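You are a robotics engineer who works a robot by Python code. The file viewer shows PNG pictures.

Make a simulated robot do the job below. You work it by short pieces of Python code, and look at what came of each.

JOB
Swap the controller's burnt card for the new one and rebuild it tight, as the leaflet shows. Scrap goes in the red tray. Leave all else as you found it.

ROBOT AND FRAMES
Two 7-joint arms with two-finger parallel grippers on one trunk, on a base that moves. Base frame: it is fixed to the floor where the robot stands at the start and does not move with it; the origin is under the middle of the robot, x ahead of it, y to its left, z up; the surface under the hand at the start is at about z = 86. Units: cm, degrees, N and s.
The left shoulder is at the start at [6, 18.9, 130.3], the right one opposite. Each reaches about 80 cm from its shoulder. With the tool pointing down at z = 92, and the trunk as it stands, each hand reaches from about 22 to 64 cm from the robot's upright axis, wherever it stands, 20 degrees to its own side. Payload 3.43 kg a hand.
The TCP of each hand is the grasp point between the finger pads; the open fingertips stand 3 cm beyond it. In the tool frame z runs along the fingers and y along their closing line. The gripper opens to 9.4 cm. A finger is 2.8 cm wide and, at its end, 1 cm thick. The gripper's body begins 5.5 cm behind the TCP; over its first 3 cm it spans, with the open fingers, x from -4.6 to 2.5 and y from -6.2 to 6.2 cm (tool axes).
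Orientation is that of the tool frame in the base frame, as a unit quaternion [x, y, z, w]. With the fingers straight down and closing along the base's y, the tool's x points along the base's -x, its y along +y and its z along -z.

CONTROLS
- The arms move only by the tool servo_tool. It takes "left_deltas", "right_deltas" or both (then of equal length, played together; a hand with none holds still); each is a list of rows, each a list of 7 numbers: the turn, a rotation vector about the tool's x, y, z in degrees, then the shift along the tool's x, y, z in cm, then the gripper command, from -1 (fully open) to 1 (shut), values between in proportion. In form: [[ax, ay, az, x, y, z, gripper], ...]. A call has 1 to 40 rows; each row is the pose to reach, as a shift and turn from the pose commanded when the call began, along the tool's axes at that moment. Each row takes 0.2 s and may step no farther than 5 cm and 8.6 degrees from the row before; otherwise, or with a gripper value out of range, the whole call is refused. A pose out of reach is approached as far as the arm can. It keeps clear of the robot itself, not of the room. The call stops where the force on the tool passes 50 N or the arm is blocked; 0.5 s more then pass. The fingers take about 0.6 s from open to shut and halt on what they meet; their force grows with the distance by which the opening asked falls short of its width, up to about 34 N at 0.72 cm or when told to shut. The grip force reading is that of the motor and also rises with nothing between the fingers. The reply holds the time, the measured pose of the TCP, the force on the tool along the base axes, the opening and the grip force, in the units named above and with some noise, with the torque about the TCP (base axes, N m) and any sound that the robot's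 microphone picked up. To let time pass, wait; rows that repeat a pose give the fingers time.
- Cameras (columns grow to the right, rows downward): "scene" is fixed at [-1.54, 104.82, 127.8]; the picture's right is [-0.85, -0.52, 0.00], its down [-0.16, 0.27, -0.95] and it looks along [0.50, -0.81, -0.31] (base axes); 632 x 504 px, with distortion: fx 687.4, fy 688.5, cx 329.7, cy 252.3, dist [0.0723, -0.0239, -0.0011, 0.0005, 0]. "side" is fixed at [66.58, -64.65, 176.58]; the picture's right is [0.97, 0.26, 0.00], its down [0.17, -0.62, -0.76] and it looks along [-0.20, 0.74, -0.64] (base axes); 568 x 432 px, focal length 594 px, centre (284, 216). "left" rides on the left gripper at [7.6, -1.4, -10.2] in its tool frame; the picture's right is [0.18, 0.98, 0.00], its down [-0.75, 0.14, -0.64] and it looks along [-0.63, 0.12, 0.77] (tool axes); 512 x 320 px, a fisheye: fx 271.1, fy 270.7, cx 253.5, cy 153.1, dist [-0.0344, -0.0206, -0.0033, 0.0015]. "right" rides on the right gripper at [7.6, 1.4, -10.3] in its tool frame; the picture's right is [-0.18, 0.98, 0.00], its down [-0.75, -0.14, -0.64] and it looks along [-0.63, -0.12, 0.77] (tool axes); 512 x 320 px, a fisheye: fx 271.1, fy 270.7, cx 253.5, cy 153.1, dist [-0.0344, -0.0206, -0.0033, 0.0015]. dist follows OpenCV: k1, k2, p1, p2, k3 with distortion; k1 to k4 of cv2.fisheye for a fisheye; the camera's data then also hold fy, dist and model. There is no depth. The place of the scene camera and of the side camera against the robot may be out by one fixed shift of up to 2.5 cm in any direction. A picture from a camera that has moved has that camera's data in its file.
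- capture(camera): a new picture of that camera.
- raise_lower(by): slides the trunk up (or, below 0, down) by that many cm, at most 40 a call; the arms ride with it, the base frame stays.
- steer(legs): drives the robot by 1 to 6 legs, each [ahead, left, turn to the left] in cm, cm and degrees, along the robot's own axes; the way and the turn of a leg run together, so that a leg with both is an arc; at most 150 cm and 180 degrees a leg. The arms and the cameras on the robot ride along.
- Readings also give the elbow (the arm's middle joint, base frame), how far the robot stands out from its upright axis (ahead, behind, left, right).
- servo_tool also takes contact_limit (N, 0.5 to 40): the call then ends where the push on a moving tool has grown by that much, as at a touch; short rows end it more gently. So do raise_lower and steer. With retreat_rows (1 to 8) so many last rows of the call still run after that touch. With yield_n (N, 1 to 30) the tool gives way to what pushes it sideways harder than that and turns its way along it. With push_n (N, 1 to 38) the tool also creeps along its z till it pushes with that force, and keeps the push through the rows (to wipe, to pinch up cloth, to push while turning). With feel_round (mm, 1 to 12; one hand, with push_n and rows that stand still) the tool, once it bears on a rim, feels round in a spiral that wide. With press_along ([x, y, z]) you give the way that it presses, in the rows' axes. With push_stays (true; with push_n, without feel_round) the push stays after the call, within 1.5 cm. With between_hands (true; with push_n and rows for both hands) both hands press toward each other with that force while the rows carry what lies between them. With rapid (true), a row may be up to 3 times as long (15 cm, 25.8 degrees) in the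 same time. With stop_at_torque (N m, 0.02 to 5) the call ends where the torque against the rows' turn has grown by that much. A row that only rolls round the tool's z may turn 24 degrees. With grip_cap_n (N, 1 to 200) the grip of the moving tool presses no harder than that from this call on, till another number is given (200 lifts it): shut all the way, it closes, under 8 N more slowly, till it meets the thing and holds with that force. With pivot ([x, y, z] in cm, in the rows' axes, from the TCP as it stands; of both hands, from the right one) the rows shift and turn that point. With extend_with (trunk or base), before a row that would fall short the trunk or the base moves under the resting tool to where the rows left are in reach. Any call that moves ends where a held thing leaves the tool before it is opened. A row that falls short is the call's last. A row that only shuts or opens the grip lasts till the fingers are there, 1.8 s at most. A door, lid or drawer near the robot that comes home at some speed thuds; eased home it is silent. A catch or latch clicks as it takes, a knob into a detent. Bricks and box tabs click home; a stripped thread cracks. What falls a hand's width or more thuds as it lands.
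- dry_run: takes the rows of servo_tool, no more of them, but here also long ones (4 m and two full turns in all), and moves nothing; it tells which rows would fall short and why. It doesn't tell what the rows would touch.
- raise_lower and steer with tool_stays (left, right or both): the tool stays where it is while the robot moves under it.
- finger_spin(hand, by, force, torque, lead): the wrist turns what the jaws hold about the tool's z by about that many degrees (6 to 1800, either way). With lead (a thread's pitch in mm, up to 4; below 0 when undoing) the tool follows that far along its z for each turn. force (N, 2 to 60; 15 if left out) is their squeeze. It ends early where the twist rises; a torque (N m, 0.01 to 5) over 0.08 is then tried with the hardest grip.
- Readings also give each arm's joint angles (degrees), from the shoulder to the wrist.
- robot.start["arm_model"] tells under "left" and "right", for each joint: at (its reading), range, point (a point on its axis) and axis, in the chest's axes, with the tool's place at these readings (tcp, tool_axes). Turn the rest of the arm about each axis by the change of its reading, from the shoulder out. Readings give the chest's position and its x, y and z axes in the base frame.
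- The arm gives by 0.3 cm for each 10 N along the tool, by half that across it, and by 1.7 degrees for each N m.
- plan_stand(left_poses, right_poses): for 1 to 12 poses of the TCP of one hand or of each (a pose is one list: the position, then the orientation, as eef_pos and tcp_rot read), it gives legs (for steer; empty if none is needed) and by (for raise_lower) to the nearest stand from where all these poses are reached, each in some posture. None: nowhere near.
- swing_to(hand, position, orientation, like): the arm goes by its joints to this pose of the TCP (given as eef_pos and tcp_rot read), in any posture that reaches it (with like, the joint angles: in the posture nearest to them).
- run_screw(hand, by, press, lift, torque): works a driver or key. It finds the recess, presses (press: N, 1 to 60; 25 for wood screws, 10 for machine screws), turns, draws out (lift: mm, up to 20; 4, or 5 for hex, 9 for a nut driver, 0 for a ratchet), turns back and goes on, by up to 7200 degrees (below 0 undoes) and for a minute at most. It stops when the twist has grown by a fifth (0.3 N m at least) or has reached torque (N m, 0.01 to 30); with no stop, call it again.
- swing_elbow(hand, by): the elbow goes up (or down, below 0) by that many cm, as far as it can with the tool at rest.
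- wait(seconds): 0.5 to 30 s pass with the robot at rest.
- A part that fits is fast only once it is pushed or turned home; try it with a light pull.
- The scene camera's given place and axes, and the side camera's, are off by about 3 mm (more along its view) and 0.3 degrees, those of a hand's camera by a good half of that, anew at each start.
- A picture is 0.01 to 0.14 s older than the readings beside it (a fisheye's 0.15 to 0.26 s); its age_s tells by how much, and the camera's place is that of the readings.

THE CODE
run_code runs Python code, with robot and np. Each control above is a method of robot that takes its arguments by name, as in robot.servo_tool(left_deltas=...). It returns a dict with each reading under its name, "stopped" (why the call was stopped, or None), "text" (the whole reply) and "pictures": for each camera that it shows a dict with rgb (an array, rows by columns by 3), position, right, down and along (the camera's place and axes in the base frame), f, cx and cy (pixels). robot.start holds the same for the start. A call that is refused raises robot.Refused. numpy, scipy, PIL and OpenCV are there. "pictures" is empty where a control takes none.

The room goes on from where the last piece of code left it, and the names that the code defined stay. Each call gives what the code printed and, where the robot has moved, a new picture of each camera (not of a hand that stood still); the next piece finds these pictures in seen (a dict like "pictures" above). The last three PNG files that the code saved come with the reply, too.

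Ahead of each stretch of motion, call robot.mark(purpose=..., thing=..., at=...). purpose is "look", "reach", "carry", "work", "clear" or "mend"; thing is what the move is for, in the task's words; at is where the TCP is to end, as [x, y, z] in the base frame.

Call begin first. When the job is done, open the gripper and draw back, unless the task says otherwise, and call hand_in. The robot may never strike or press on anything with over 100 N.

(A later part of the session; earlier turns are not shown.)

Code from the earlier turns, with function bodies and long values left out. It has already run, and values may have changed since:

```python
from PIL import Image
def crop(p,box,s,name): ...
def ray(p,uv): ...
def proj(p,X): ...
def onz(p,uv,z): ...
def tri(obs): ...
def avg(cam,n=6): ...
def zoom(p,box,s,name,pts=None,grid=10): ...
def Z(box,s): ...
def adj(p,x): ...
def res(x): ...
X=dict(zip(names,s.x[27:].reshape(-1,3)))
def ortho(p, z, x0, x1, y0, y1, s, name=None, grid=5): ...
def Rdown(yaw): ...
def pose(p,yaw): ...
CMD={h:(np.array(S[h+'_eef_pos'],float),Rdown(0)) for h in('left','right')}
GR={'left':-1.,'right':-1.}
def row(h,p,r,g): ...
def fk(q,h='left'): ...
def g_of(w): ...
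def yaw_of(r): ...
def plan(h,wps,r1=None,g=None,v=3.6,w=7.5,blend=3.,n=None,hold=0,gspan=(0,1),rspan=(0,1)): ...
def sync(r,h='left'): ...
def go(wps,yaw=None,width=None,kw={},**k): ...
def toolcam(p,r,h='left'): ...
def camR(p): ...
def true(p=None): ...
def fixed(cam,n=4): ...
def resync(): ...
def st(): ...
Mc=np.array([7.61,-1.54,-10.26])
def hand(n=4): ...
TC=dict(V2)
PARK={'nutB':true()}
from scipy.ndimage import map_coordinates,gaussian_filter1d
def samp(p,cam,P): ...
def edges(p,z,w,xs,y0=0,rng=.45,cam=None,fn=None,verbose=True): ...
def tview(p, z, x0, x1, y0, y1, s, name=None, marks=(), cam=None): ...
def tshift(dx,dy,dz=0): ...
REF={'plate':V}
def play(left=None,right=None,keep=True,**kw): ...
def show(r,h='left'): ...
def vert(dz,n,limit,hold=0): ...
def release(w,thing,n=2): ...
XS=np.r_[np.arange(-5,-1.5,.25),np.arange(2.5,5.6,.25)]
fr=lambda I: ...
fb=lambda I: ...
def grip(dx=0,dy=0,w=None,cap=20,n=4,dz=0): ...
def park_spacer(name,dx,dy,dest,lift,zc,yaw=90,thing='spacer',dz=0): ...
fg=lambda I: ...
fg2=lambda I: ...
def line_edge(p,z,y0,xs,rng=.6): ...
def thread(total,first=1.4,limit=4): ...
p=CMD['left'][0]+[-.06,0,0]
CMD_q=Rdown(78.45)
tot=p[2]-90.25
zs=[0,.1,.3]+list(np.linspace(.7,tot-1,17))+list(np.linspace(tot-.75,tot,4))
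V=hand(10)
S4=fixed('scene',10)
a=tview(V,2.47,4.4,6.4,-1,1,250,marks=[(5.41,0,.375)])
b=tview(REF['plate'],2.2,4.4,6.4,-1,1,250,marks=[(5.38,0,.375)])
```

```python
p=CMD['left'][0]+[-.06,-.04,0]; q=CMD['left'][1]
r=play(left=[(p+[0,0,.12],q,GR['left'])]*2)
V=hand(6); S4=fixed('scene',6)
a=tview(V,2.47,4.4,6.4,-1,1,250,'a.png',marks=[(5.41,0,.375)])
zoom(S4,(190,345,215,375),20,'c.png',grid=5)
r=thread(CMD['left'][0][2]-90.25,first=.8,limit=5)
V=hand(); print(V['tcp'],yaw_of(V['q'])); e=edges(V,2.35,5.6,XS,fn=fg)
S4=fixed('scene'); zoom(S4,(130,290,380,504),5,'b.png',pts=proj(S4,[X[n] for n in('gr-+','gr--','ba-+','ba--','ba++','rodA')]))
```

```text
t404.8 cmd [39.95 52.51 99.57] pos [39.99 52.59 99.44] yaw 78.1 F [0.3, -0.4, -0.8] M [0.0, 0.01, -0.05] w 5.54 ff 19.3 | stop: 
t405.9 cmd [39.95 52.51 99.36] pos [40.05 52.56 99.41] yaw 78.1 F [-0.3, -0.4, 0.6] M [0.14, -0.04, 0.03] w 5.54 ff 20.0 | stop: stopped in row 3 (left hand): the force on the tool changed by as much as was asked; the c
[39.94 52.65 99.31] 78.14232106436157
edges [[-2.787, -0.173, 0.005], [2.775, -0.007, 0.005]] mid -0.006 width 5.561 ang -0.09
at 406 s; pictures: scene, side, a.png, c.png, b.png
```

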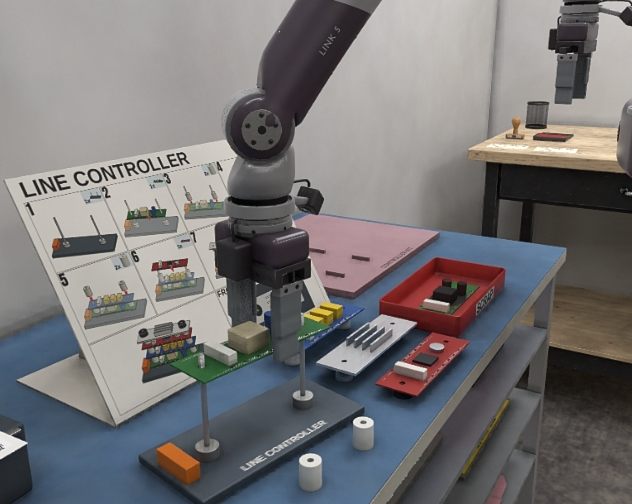

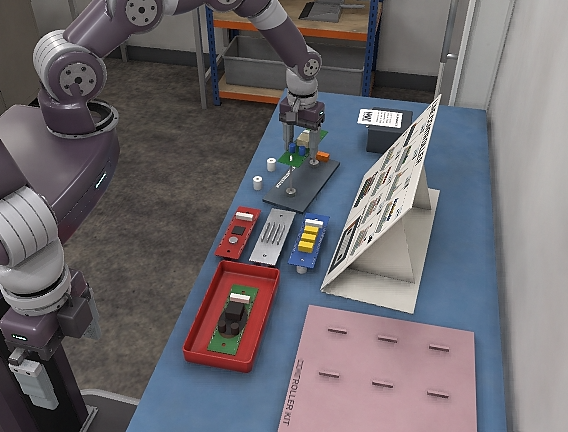

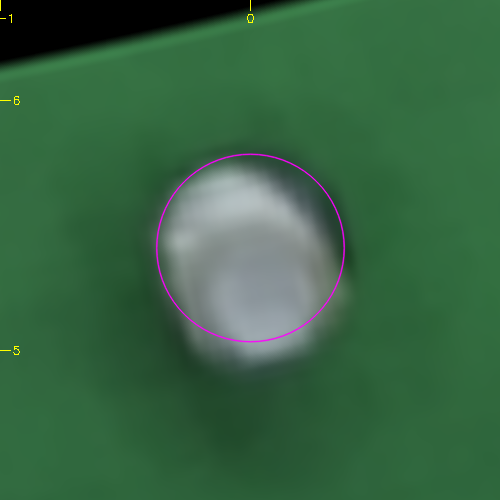

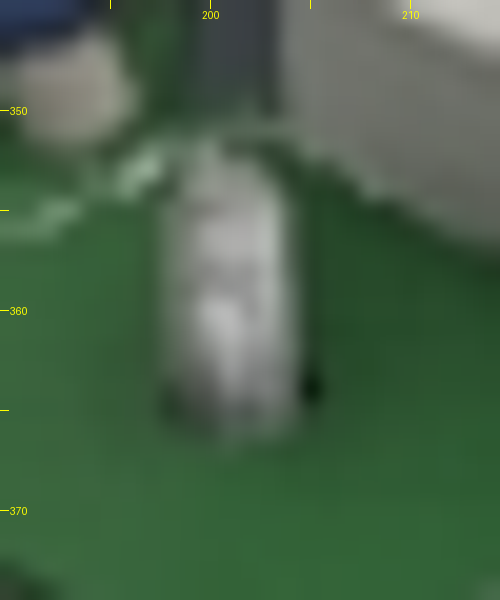

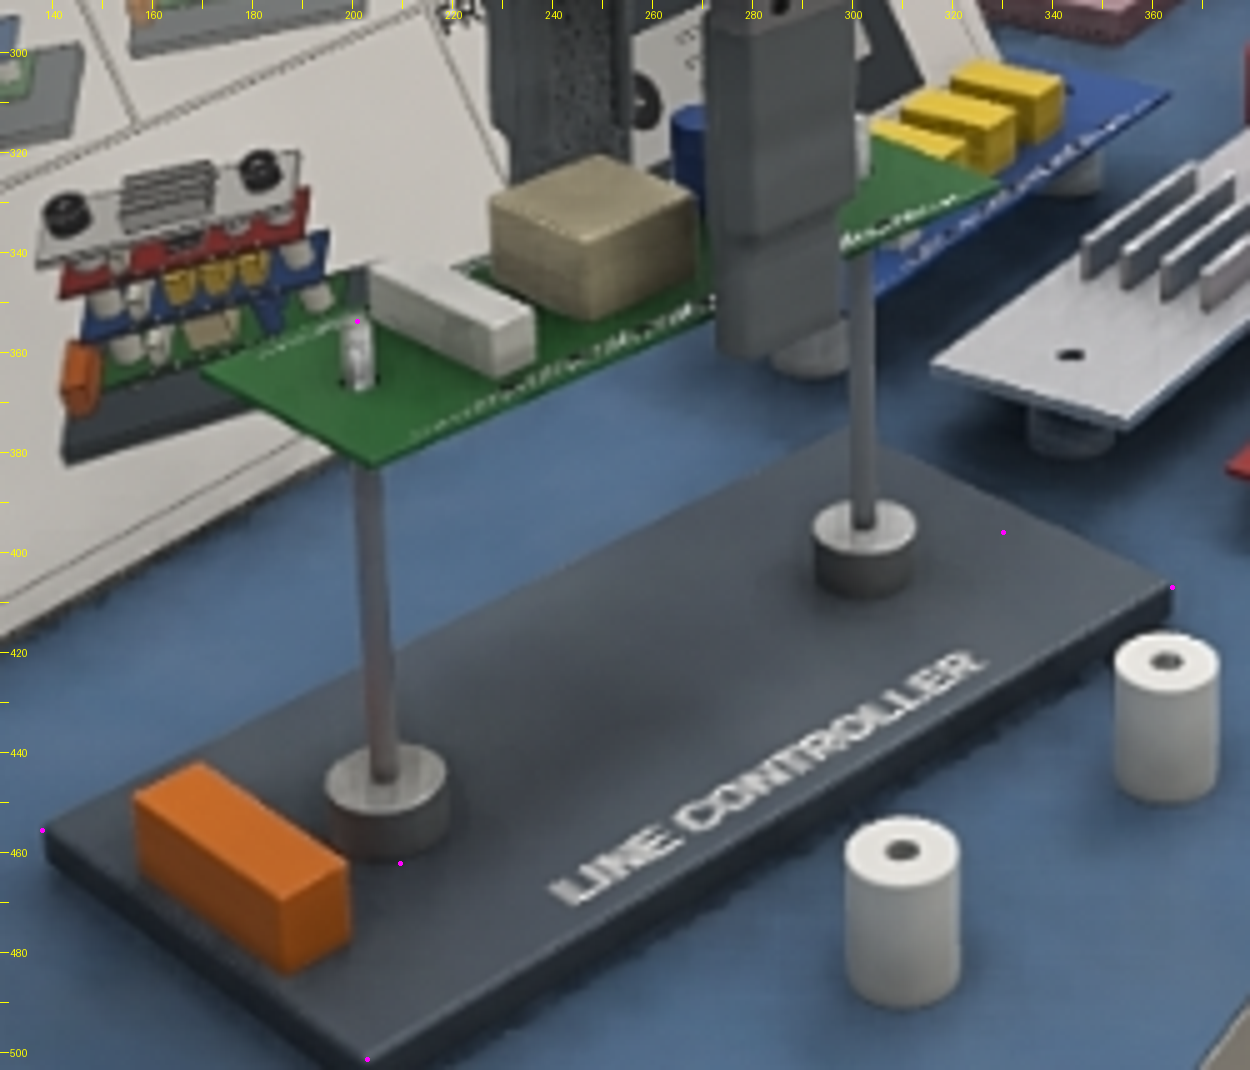

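```python
V=hand(12); S4=fixed('scene',12); SD=fixed('side',12)
a=tview(V,2.47,4.4,6.4,-1,1,250,'a.png',marks=[(5.41,0,.375)])
zoom(S4,(190,345,215,375),24,'b.png',grid=5)
zoom(SD,(270,115,335,175),14,'c.png',grid=5)
r=robot.wait(seconds=.5); show(r)
```

```text
t406.4 cmd [39.95 52.51 99.36] pos [40.02 52.53 99.41] yaw 78.1 F [0.4, -0.4, 0.3] M [0.11, -0.03, 0.05] w 5.54 ff 20.1 | stop:
at 406 s; pictures: scene, side, a.png, b.png, c.png
```

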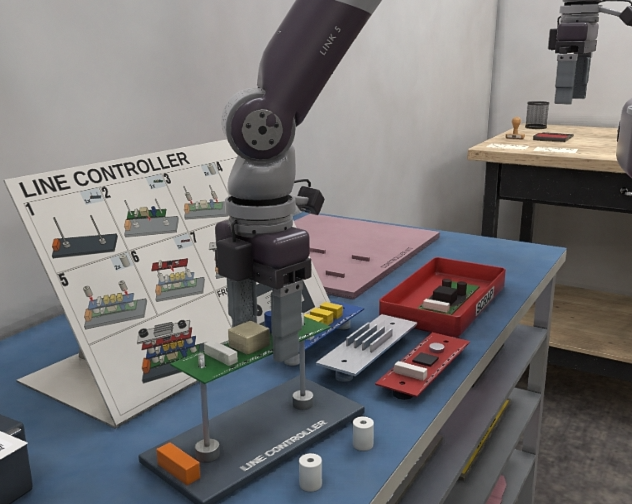

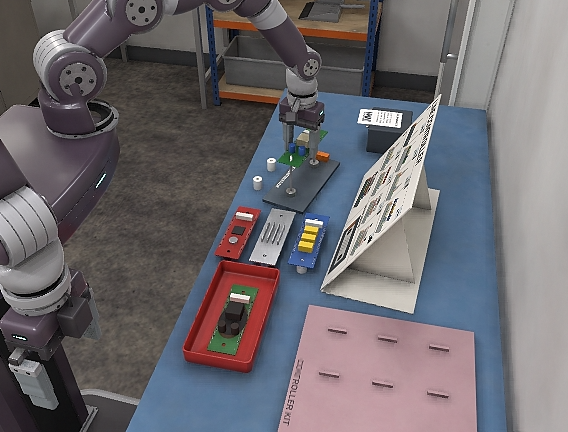

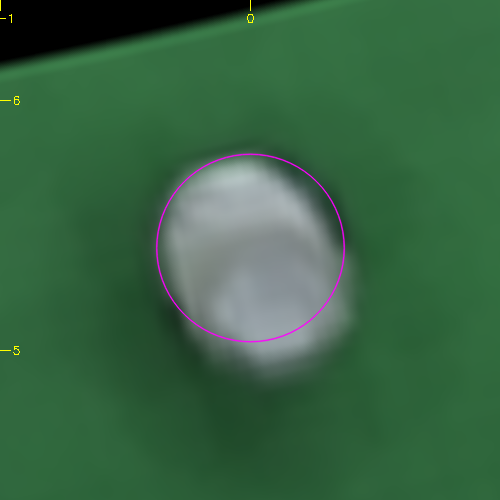

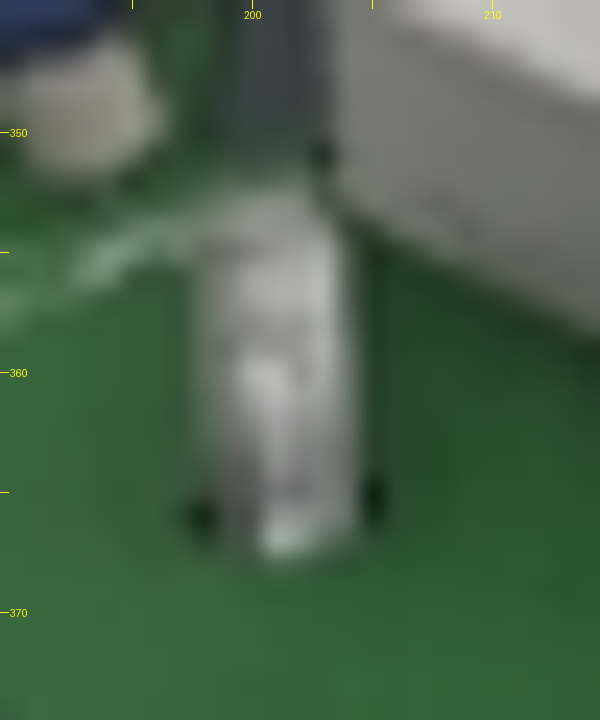

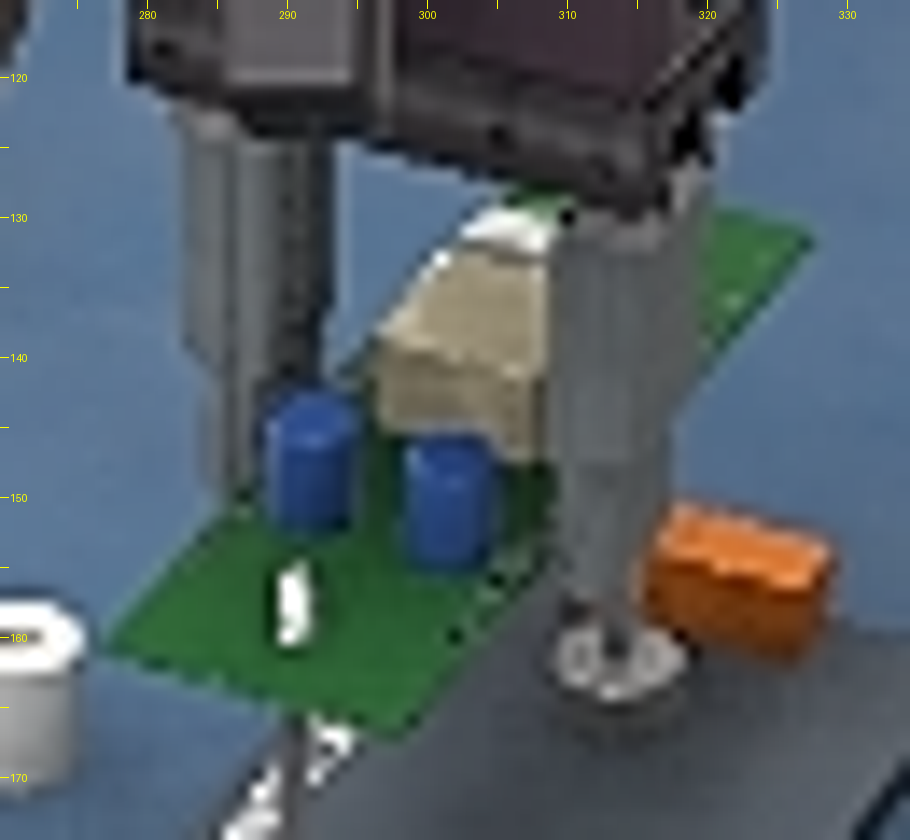

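```python
robot.mark(purpose='work',thing='new card',at=[40.0,52.5,90.55])
q=CMD['left'][1]
r=play(left=[(tshift(*d),q,GR['left']) for d in[(.03,-.01),(.06,-.02),(.08,-.02),(.08,-.02)]],push_n=2)
V=hand(8); S4=fixed('scene',8)
a=tview(V,2.47,4.4,6.4,-1,1,250,'a.png',marks=[(5.41,0,.375)])
zoom(S4,(185,345,220,385),20,'b.png',grid=5)
```

```text
t407.4 cmd [39.97 52.62 99.43] pos [40.   52.53 99.45] yaw 78.1 F [2.5, -0.1, -0.2] M [-0.03, -0.04, 0.09] w 5.54 ff 20.2 | stop:
at 407 s; pictures: scene, side, a.png, b.png
```

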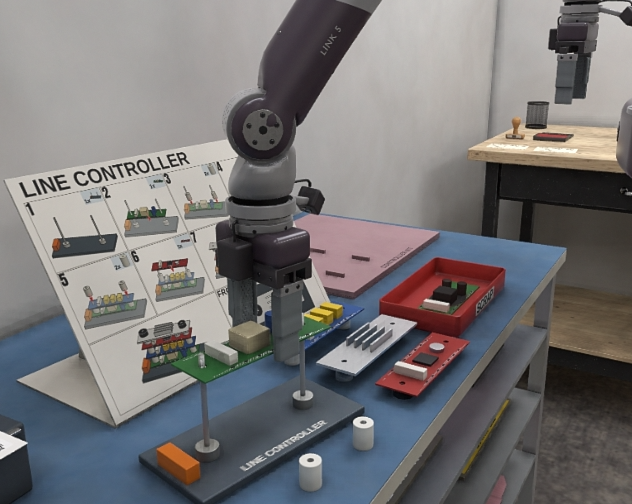

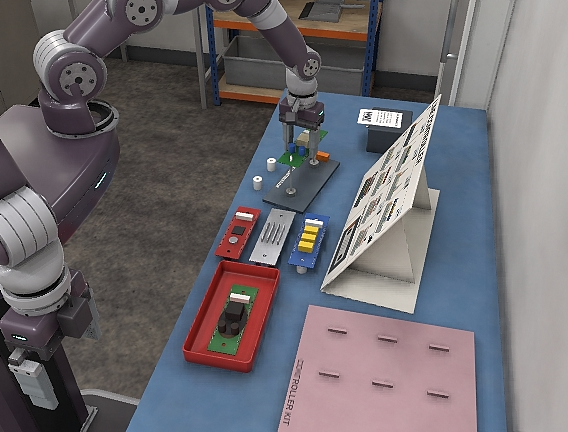

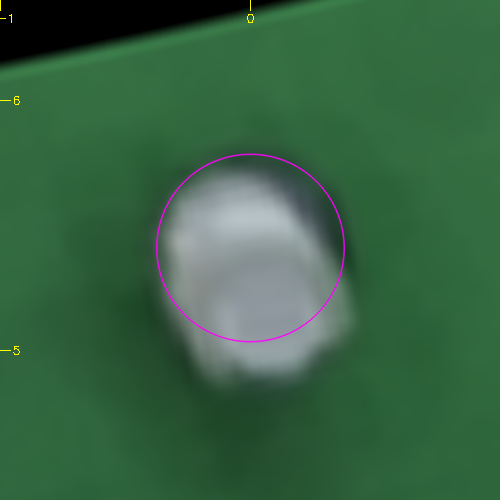

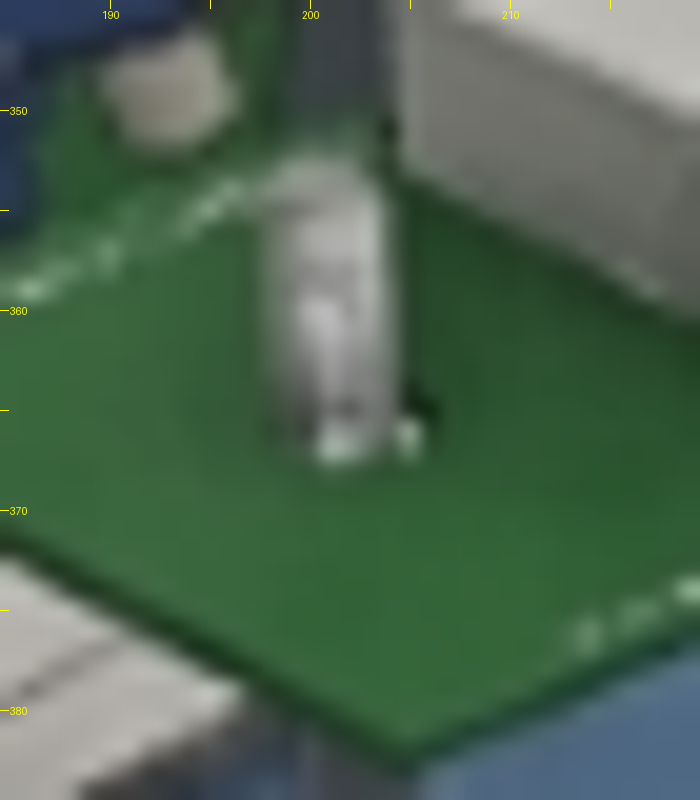

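```python
CMD['left']=(CMD['left'][0],Rdown(yaw_of(CMD['left'][1]))) if False else CMD['left']
q=CMD['left'][1]; p=tshift(-.02,-.05)
tot=p[2]-90.25
zs=[0,0,.1,.2,.35,.55]+list(np.linspace(.9,tot-1,16))+list(np.linspace(tot-.75,tot,4))
r=play(left=[(p-[0,0,z],q,GR['left']) for z in zs],contact_limit=7)
V=hand(8); print(V['tcp'],yaw_of(V['q'])); e=edges(V,2.35,5.6,XS,fn=fg)
S4=fixed('scene',8); zoom(S4,(130,290,380,504),5,'b.png',pts=proj(S4,[X[n] for n in('gr-+','gr--','ba-+','ba--','ba++','rodA')]))
a=tview(V,2.47,4.4,6.4,-1,1,250,'a.png',marks=[(5.41,0,.375)])
```

```text
t409.1 cmd [40.02 52.63 99.43] pos [40.02 52.54 99.45] yaw 78.1 F [1.0, 0.4, 1.6] M [0.07, -0.01, 0.0] w 5.54 ff 20.0 | stop: stopped in row 6 (left hand): the force on the tool changed by as much as was asked; the c
[39.96 52.6  99.42] 78.06612690060041
edges [[-2.786, -0.17, 0.006], [2.775, -0.043, 0.003]] mid -0.005 width 5.561 ang -0.11
at 409 s; pictures: scene, side, b.png, a.png
```

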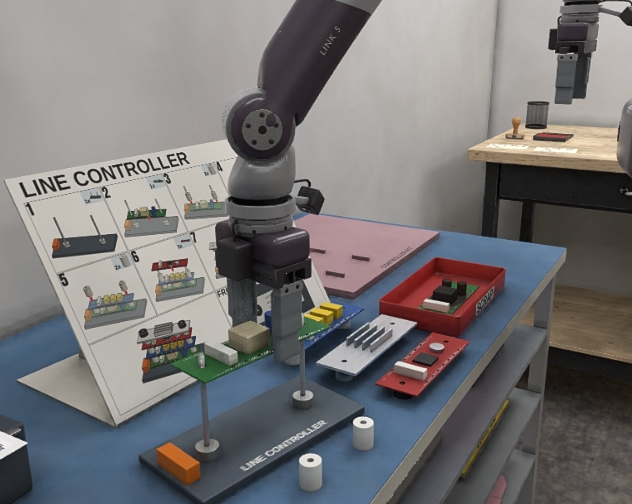

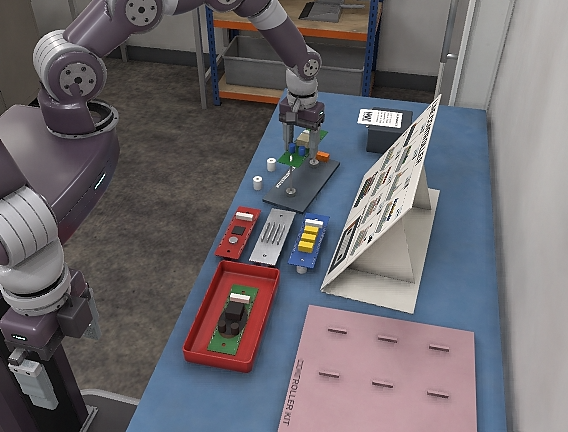

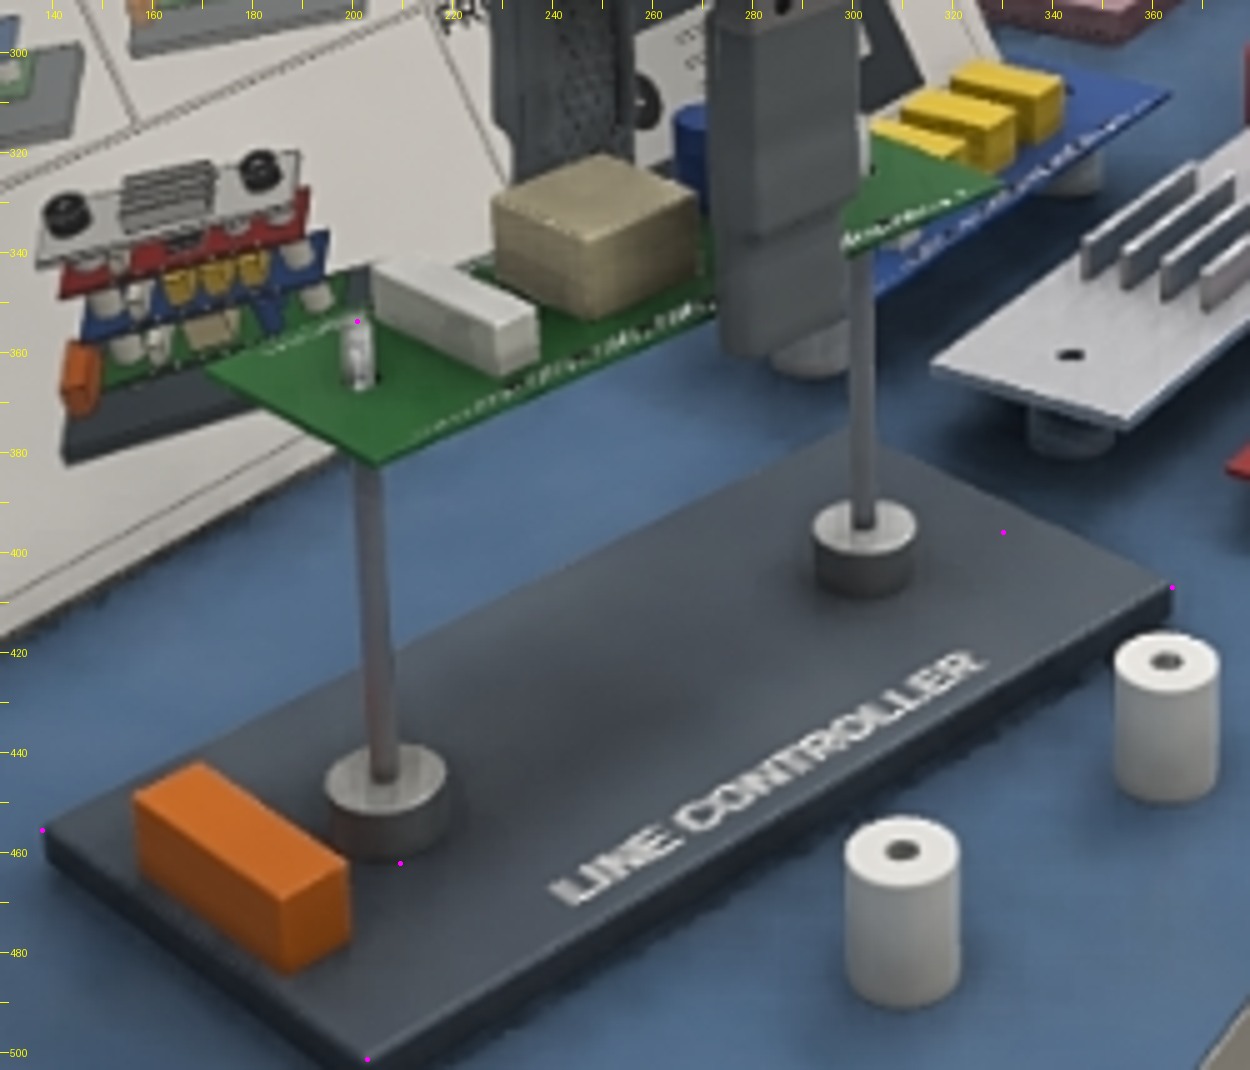

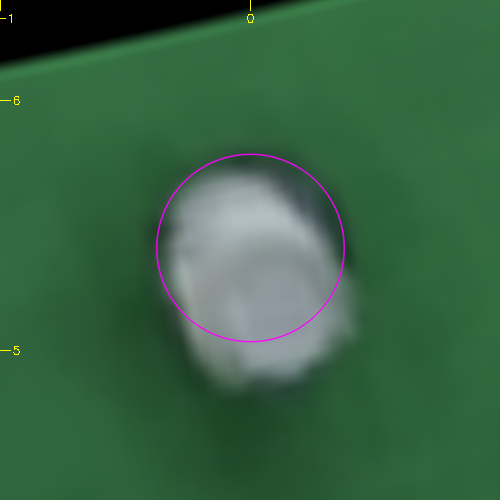

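```python
def rodfit(V,z,hole,h,name=None,r0=.3):
    # fit the bright silhouette of a rod standing h above the card's top
    s=100; xs=hole[0]+.9-(np.arange(180)+.5)/s; ys=hole[1]-.9+(np.arange(180)+.5)/s
    P=np.stack(np.broadcast_arrays(xs[:,None],ys[None],z),-1); I=samp(V,TC,P)
    m=I.min(-1); ring=m[np.hypot(P[...,0]-hole[0],P[...,1]-hole[1])>.75]; ring=ring[ring>5]
    bg=np.median(ring); fg_=np.percentile(m,93)
    w=np.clip((m-bg)/(0.6*(fg_-bg)),0,1)*(np.hypot(P[...,0]-hole[0]+.07,P[...,1]-hole[1]-.05)<.62); w=w*(w>.25)
    c=np.array([(w*P[...,0]).sum(),(w*P[...,1]).sum()])/w.sum()
    D=z-Mc[2]; he=max(h-.2,0); par=(np.array(hole)-Mc[:2])*he/(D-he)
    off=c-par/2-np.array(hole)
    if name: tview(V,z,hole[0]-1,hole[0]+1,-1,1,250,name,marks=[(*hole,.375),(*(np.array(hole)+off),.3),(*(np.array(hole)+off+par),.32)])
    return off
print('now',rodfit(V,2.47,(5.41,0),1.15,'c.png'))
robot.mark(purpose='mend',thing='new card',at=[40.0,52.6,99.6])
q=CMD['left'][1]; p=tshift(-.02,-.02)
r=play(left=[(p+[0,0,z],q,GR['left']) for z in(.35,.35,.25,.17,.17)])
V=hand(8); S4=fixed('scene',8)
print(rodfit(V,2.47,(5.41,0),1.0,'a.png'))
zoom(S4,(185,345,220,385),20,'b.png',grid=5)
```

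```text
now [-0.03 -0.04]
t410.1 cmd [40.04 52.64 99.6 ] pos [40.09 52.51 99.54] yaw 78.1 F [-0.2, 0.5, -0.4] M [0.01, 0.0, -0.01] w 5.54 ff 19.8 | stop: 
[-0.08 -0.03]
at 410 s; pictures: scene, side, c.png, a.png, b.png
```

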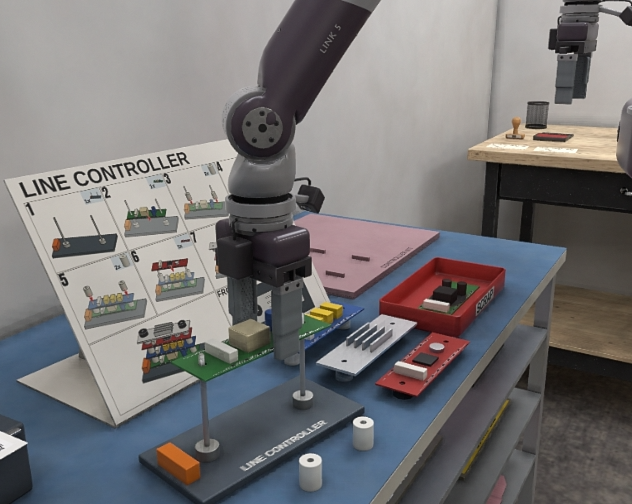

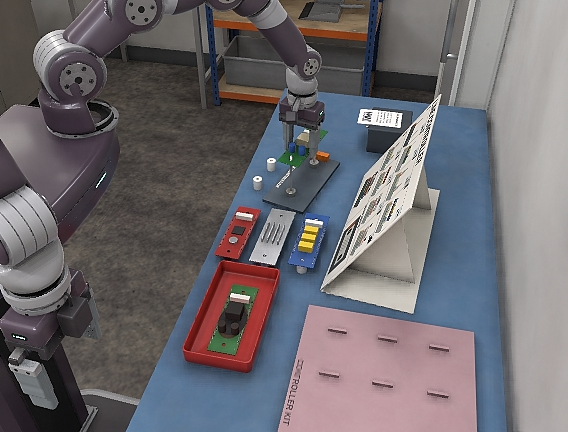

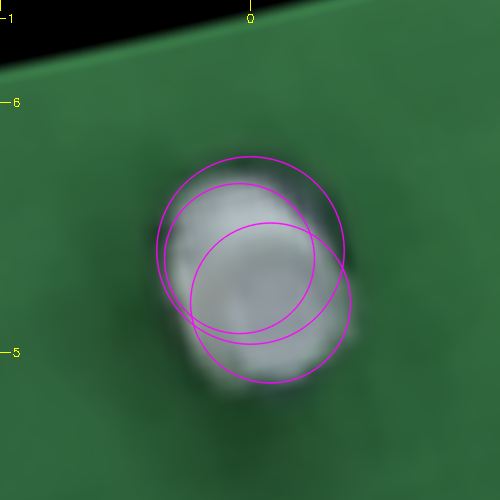

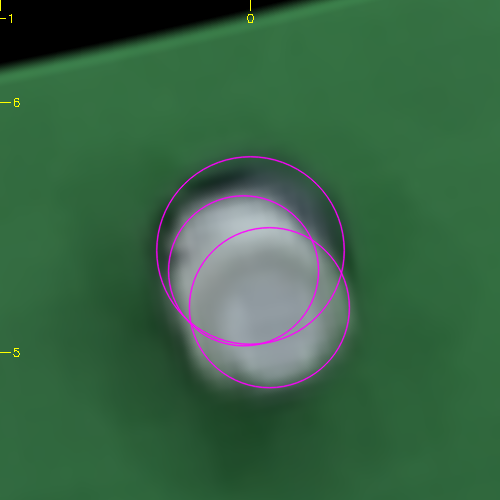

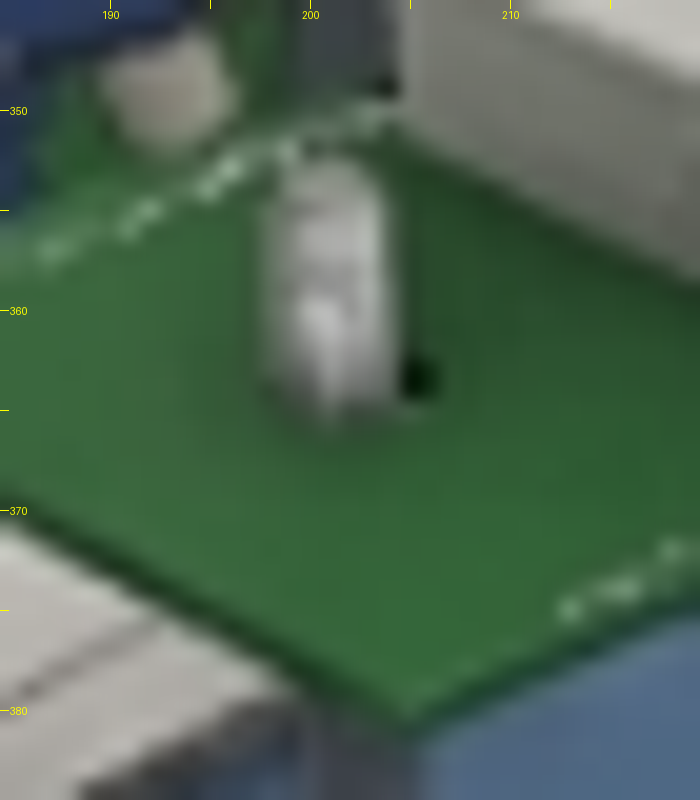

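```python
q=CMD['left'][1]; p=tshift(-.075,-.025)
r=play(left=[(p,q,GR['left'])]*2)
V=hand(8); S4=fixed('scene',8)
o=rodfit(V,2.47,(5.41,0),1.0,'a.png'); print(o)
zoom(S4,(185,345,220,385),20,'c.png',grid=5)
if np.hypot(*o)<.03:
    robot.mark(purpose='carry',thing='new card',at=[40.0,52.6,90.55])
    r=thread(CMD['left'][0][2]-90.25,first=.8,limit=5)
    S4=fixed('scene',4); zoom(S4,(130,290,380,504),5,'b.png',pts=proj(S4,[X[n] for n in('gr-+','gr--','ba-+','ba--','ba++','rodA')]))
```

```text
t410.6 cmd [40.08 52.71 99.6 ] pos [40.1  52.52 99.54] yaw 78.1 F [-0.2, -1.0, -0.2] M [-0.02, 0.01, -0.03] w 5.54 ff 19.3 | stop: 
[-0.06 -0.03]
at 411 s; pictures: scene, side, a.png, c.png
```

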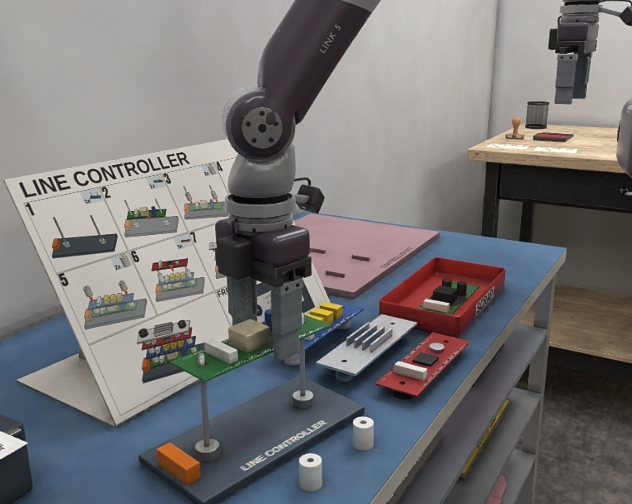

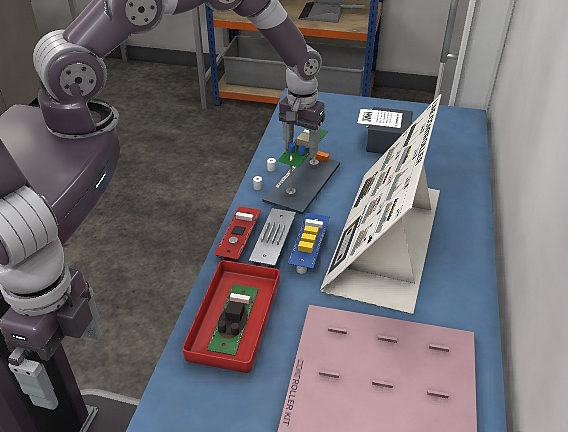

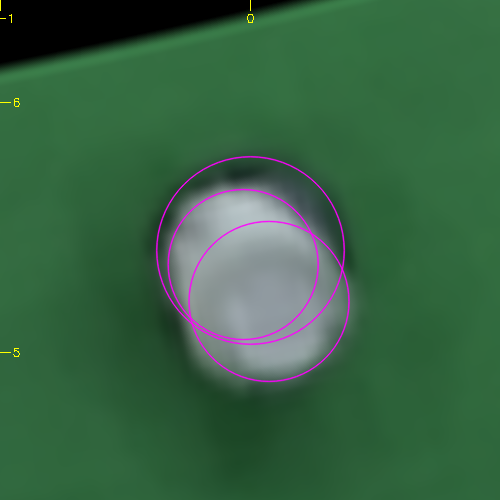

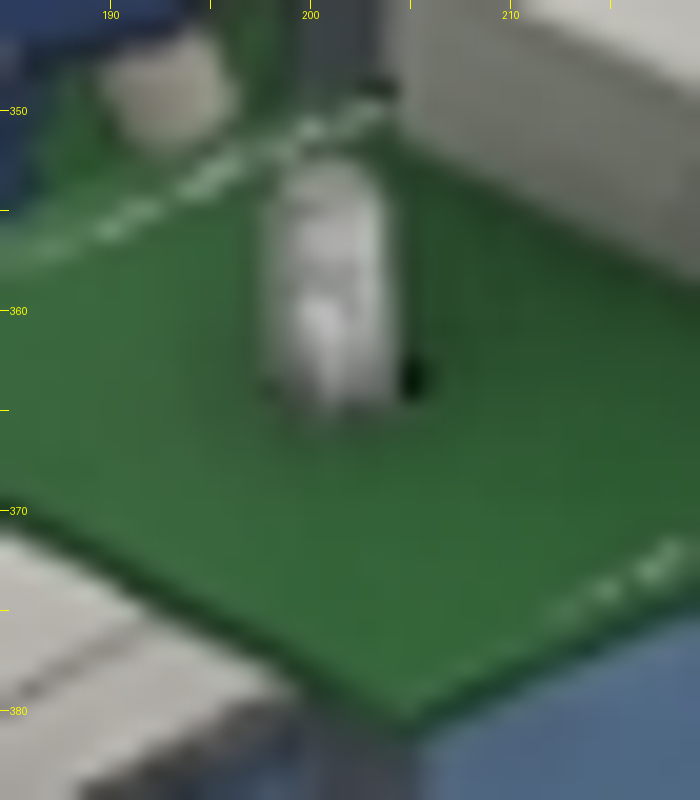

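```python
robot.mark(purpose='carry',thing='new card',at=[40.0,52.6,90.55])
q=CMD['left'][1]; p=tshift(-.015,-.015); tot=p[2]-90.25
zs=[0,.08,.16,.25,.4,.6]+list(np.linspace(.95,tot-1,16))+list(np.linspace(tot-.75,tot,4))
r=play(left=[(p-[0,0,z],q,GR['left']) for z in zs],contact_limit=5)
V=hand(8); print(V['tcp'],yaw_of(V['q'])); print(rodfit(V,2.47,(5.41,0),1.15,'a.png'))
S4=fixed('scene',4); zoom(S4,(130,290,380,504),5,'b.png',pts=proj(S4,[X[n] for n in('gr-+','gr--','ba-+','ba--','ba++','rodA')]))
```

```text
t416.4 cmd [40.1  52.72 90.65] pos [40.17 52.55 90.65] yaw 78.1 F [0.4, -0.4, -0.2] M [-0.09, 0.01, -0.02] w 5.54 ff 20.1 | stop: stopped in row 26 (left hand): the force on the tool changed by as much as was asked; the 
[40.03 52.58 90.64] 77.97487758493577
[-0.12  0.22]
at 416 s; pictures: scene, left, side, a.png, b.png
```

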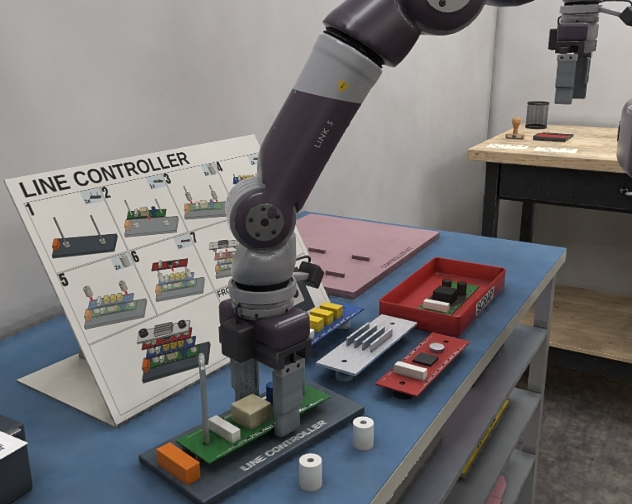

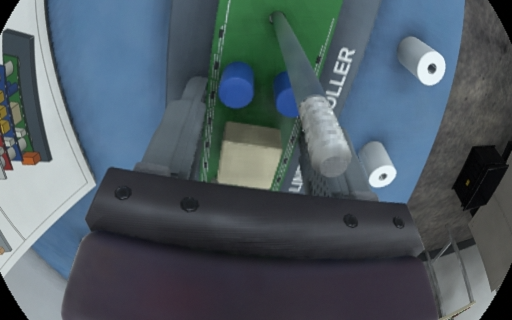

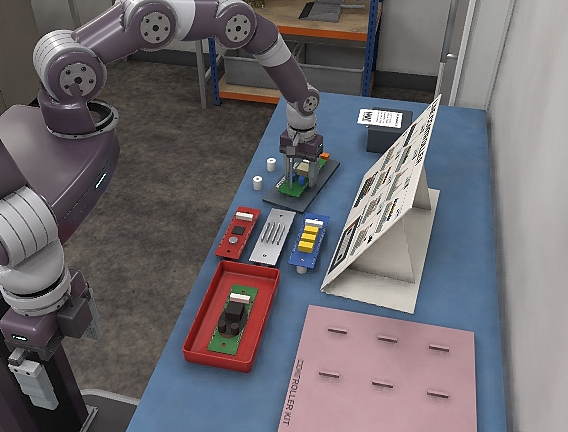

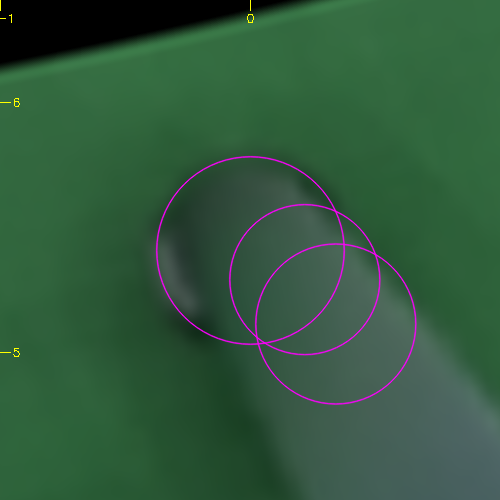

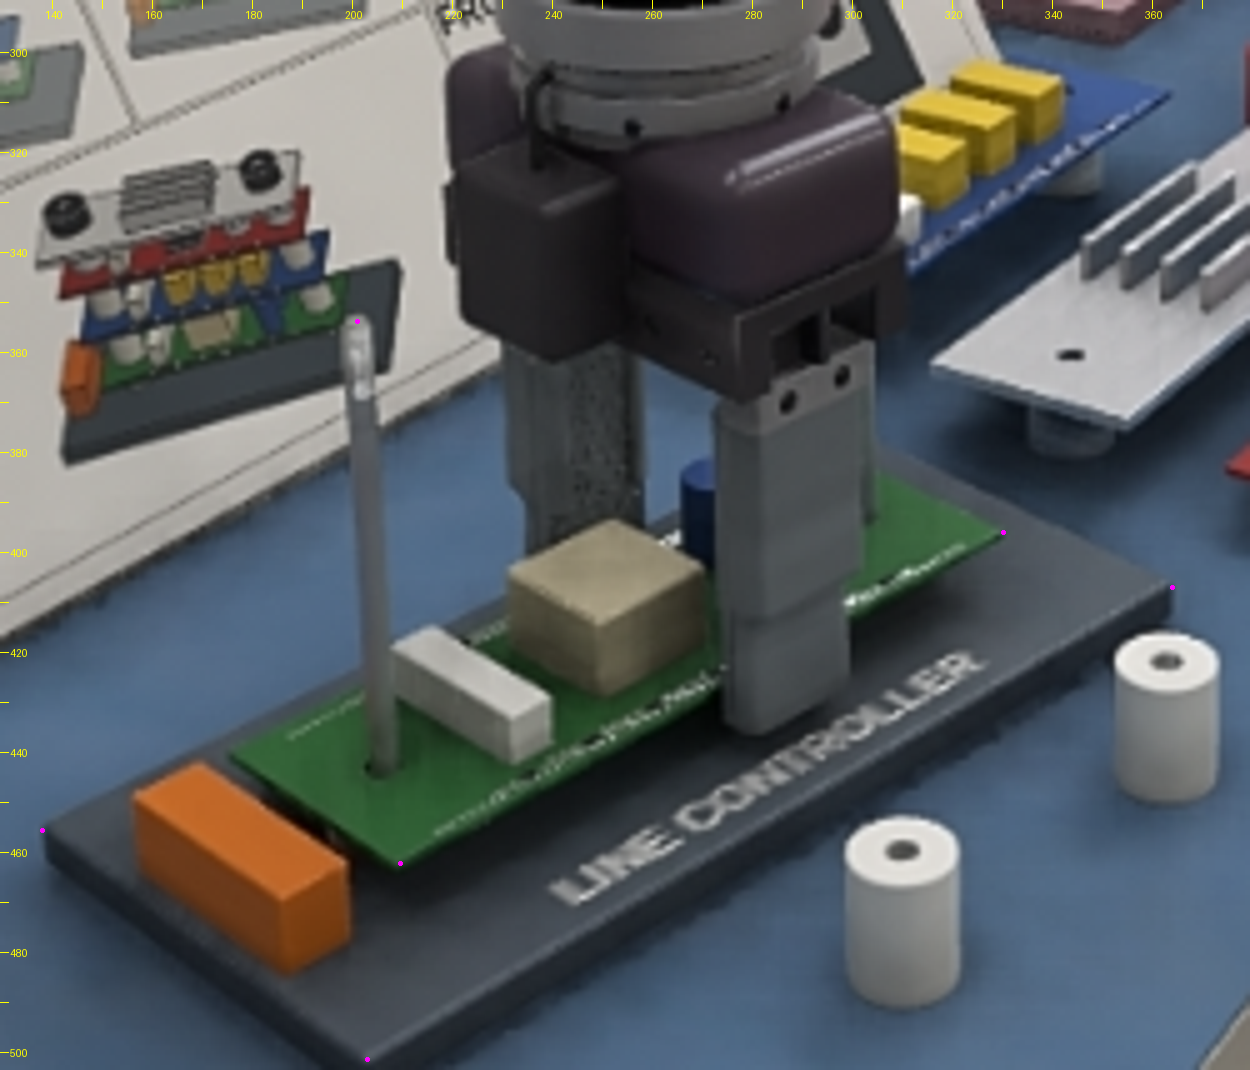

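```python
CMD['left']=(np.array([39.99,52.53,90.65]),Rdown(78.15))
release(7.0,'new card')
p=CMD['left'][0]; d=PARK['lB'][0]
robot.mark(purpose='reach',thing='lower spacer',at=list(d))
r=go([[p[0],p[1],103],[d[0],d[1],103],d],78.2,3.8,gspan=(.35,.7),blend=3,hold=1)
V=hand(); print(V['tcp'],yaw_of(V['q']))
tview(V,2.2,-3,3,-3,3,120,'a.png',marks=[(0,0,.35),(0,0,1.1)]);
def lat(p,xy,z0,z1,r,rng=.25,sig=.04,dbg=False):
    d=np.array(xy)-p['position'][:2]; d/=np.linalg.norm(d); e=np.array([-d[1],d[0]])
    s=np.arange(-r-rng-.2,r+rng+.2,.005); zs=np.linspace(z0,z1,25)
    P=np.zeros((len(zs),len(s),3)); P[...,:2]=np.array(xy)+s[None,:,None]*e; P[...,2]=zs[:,None]
    I=samp(p,p,P); G=np.median(np.linalg.norm(gaussian_filter1d(I,sig/.005,axis=1,order=1),axis=-1),0)
    o=[]
    for c in(-r,r):
        m=np.abs(s-c)<rng; o.append(s[m][G[m].argmax()])
    if dbg: return I
    return (o[0]+o[1])/2,o[1]-o[0],e
S4=fixed('scene',10); 
for xy in(X['rodA'][:2],X['rodB'][:2]):
    print([np.round(lat(S4,xy,a,b,.3)[:2],3) for a,b in((96.8,97.6),(95,96.3),(93,95),(91,93),(89,91))])
zoom(S4,(130,290,380,504),5,'b.png')
```

```text
t417.1 cmd [39.99 52.53 90.65] pos [40.08 52.54 90.71] yaw 78.1 F [1.1, 1.1, -0.3] M [0.02, 0.02, -0.01] w 7.03 ff 0.1 | stop: 
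t420.2 cmd [30.   49.   90.54] pos [30.06 49.11 90.69] yaw 78.5 F [1.1, -0.6, -0.4] M [0.02, -0.01, 0.01] w 3.86 ff 0.1 | stop: 
[30.04 49.07 90.65] 78.39655815363464
[array([-0.06,  0.41]), array([0.01, 0.6 ]), array([0.02, 0.56]), array([0.03, 0.55]), array([-0.04,  0.65])]
[array([-0.03,  0.36]), array([-0.01,  0.44]), array([0.01, 0.45]), array([0.01, 0.58]), array([0.03, 0.55])]
at 420 s; pictures: scene, left, side, a.png, b.png
```

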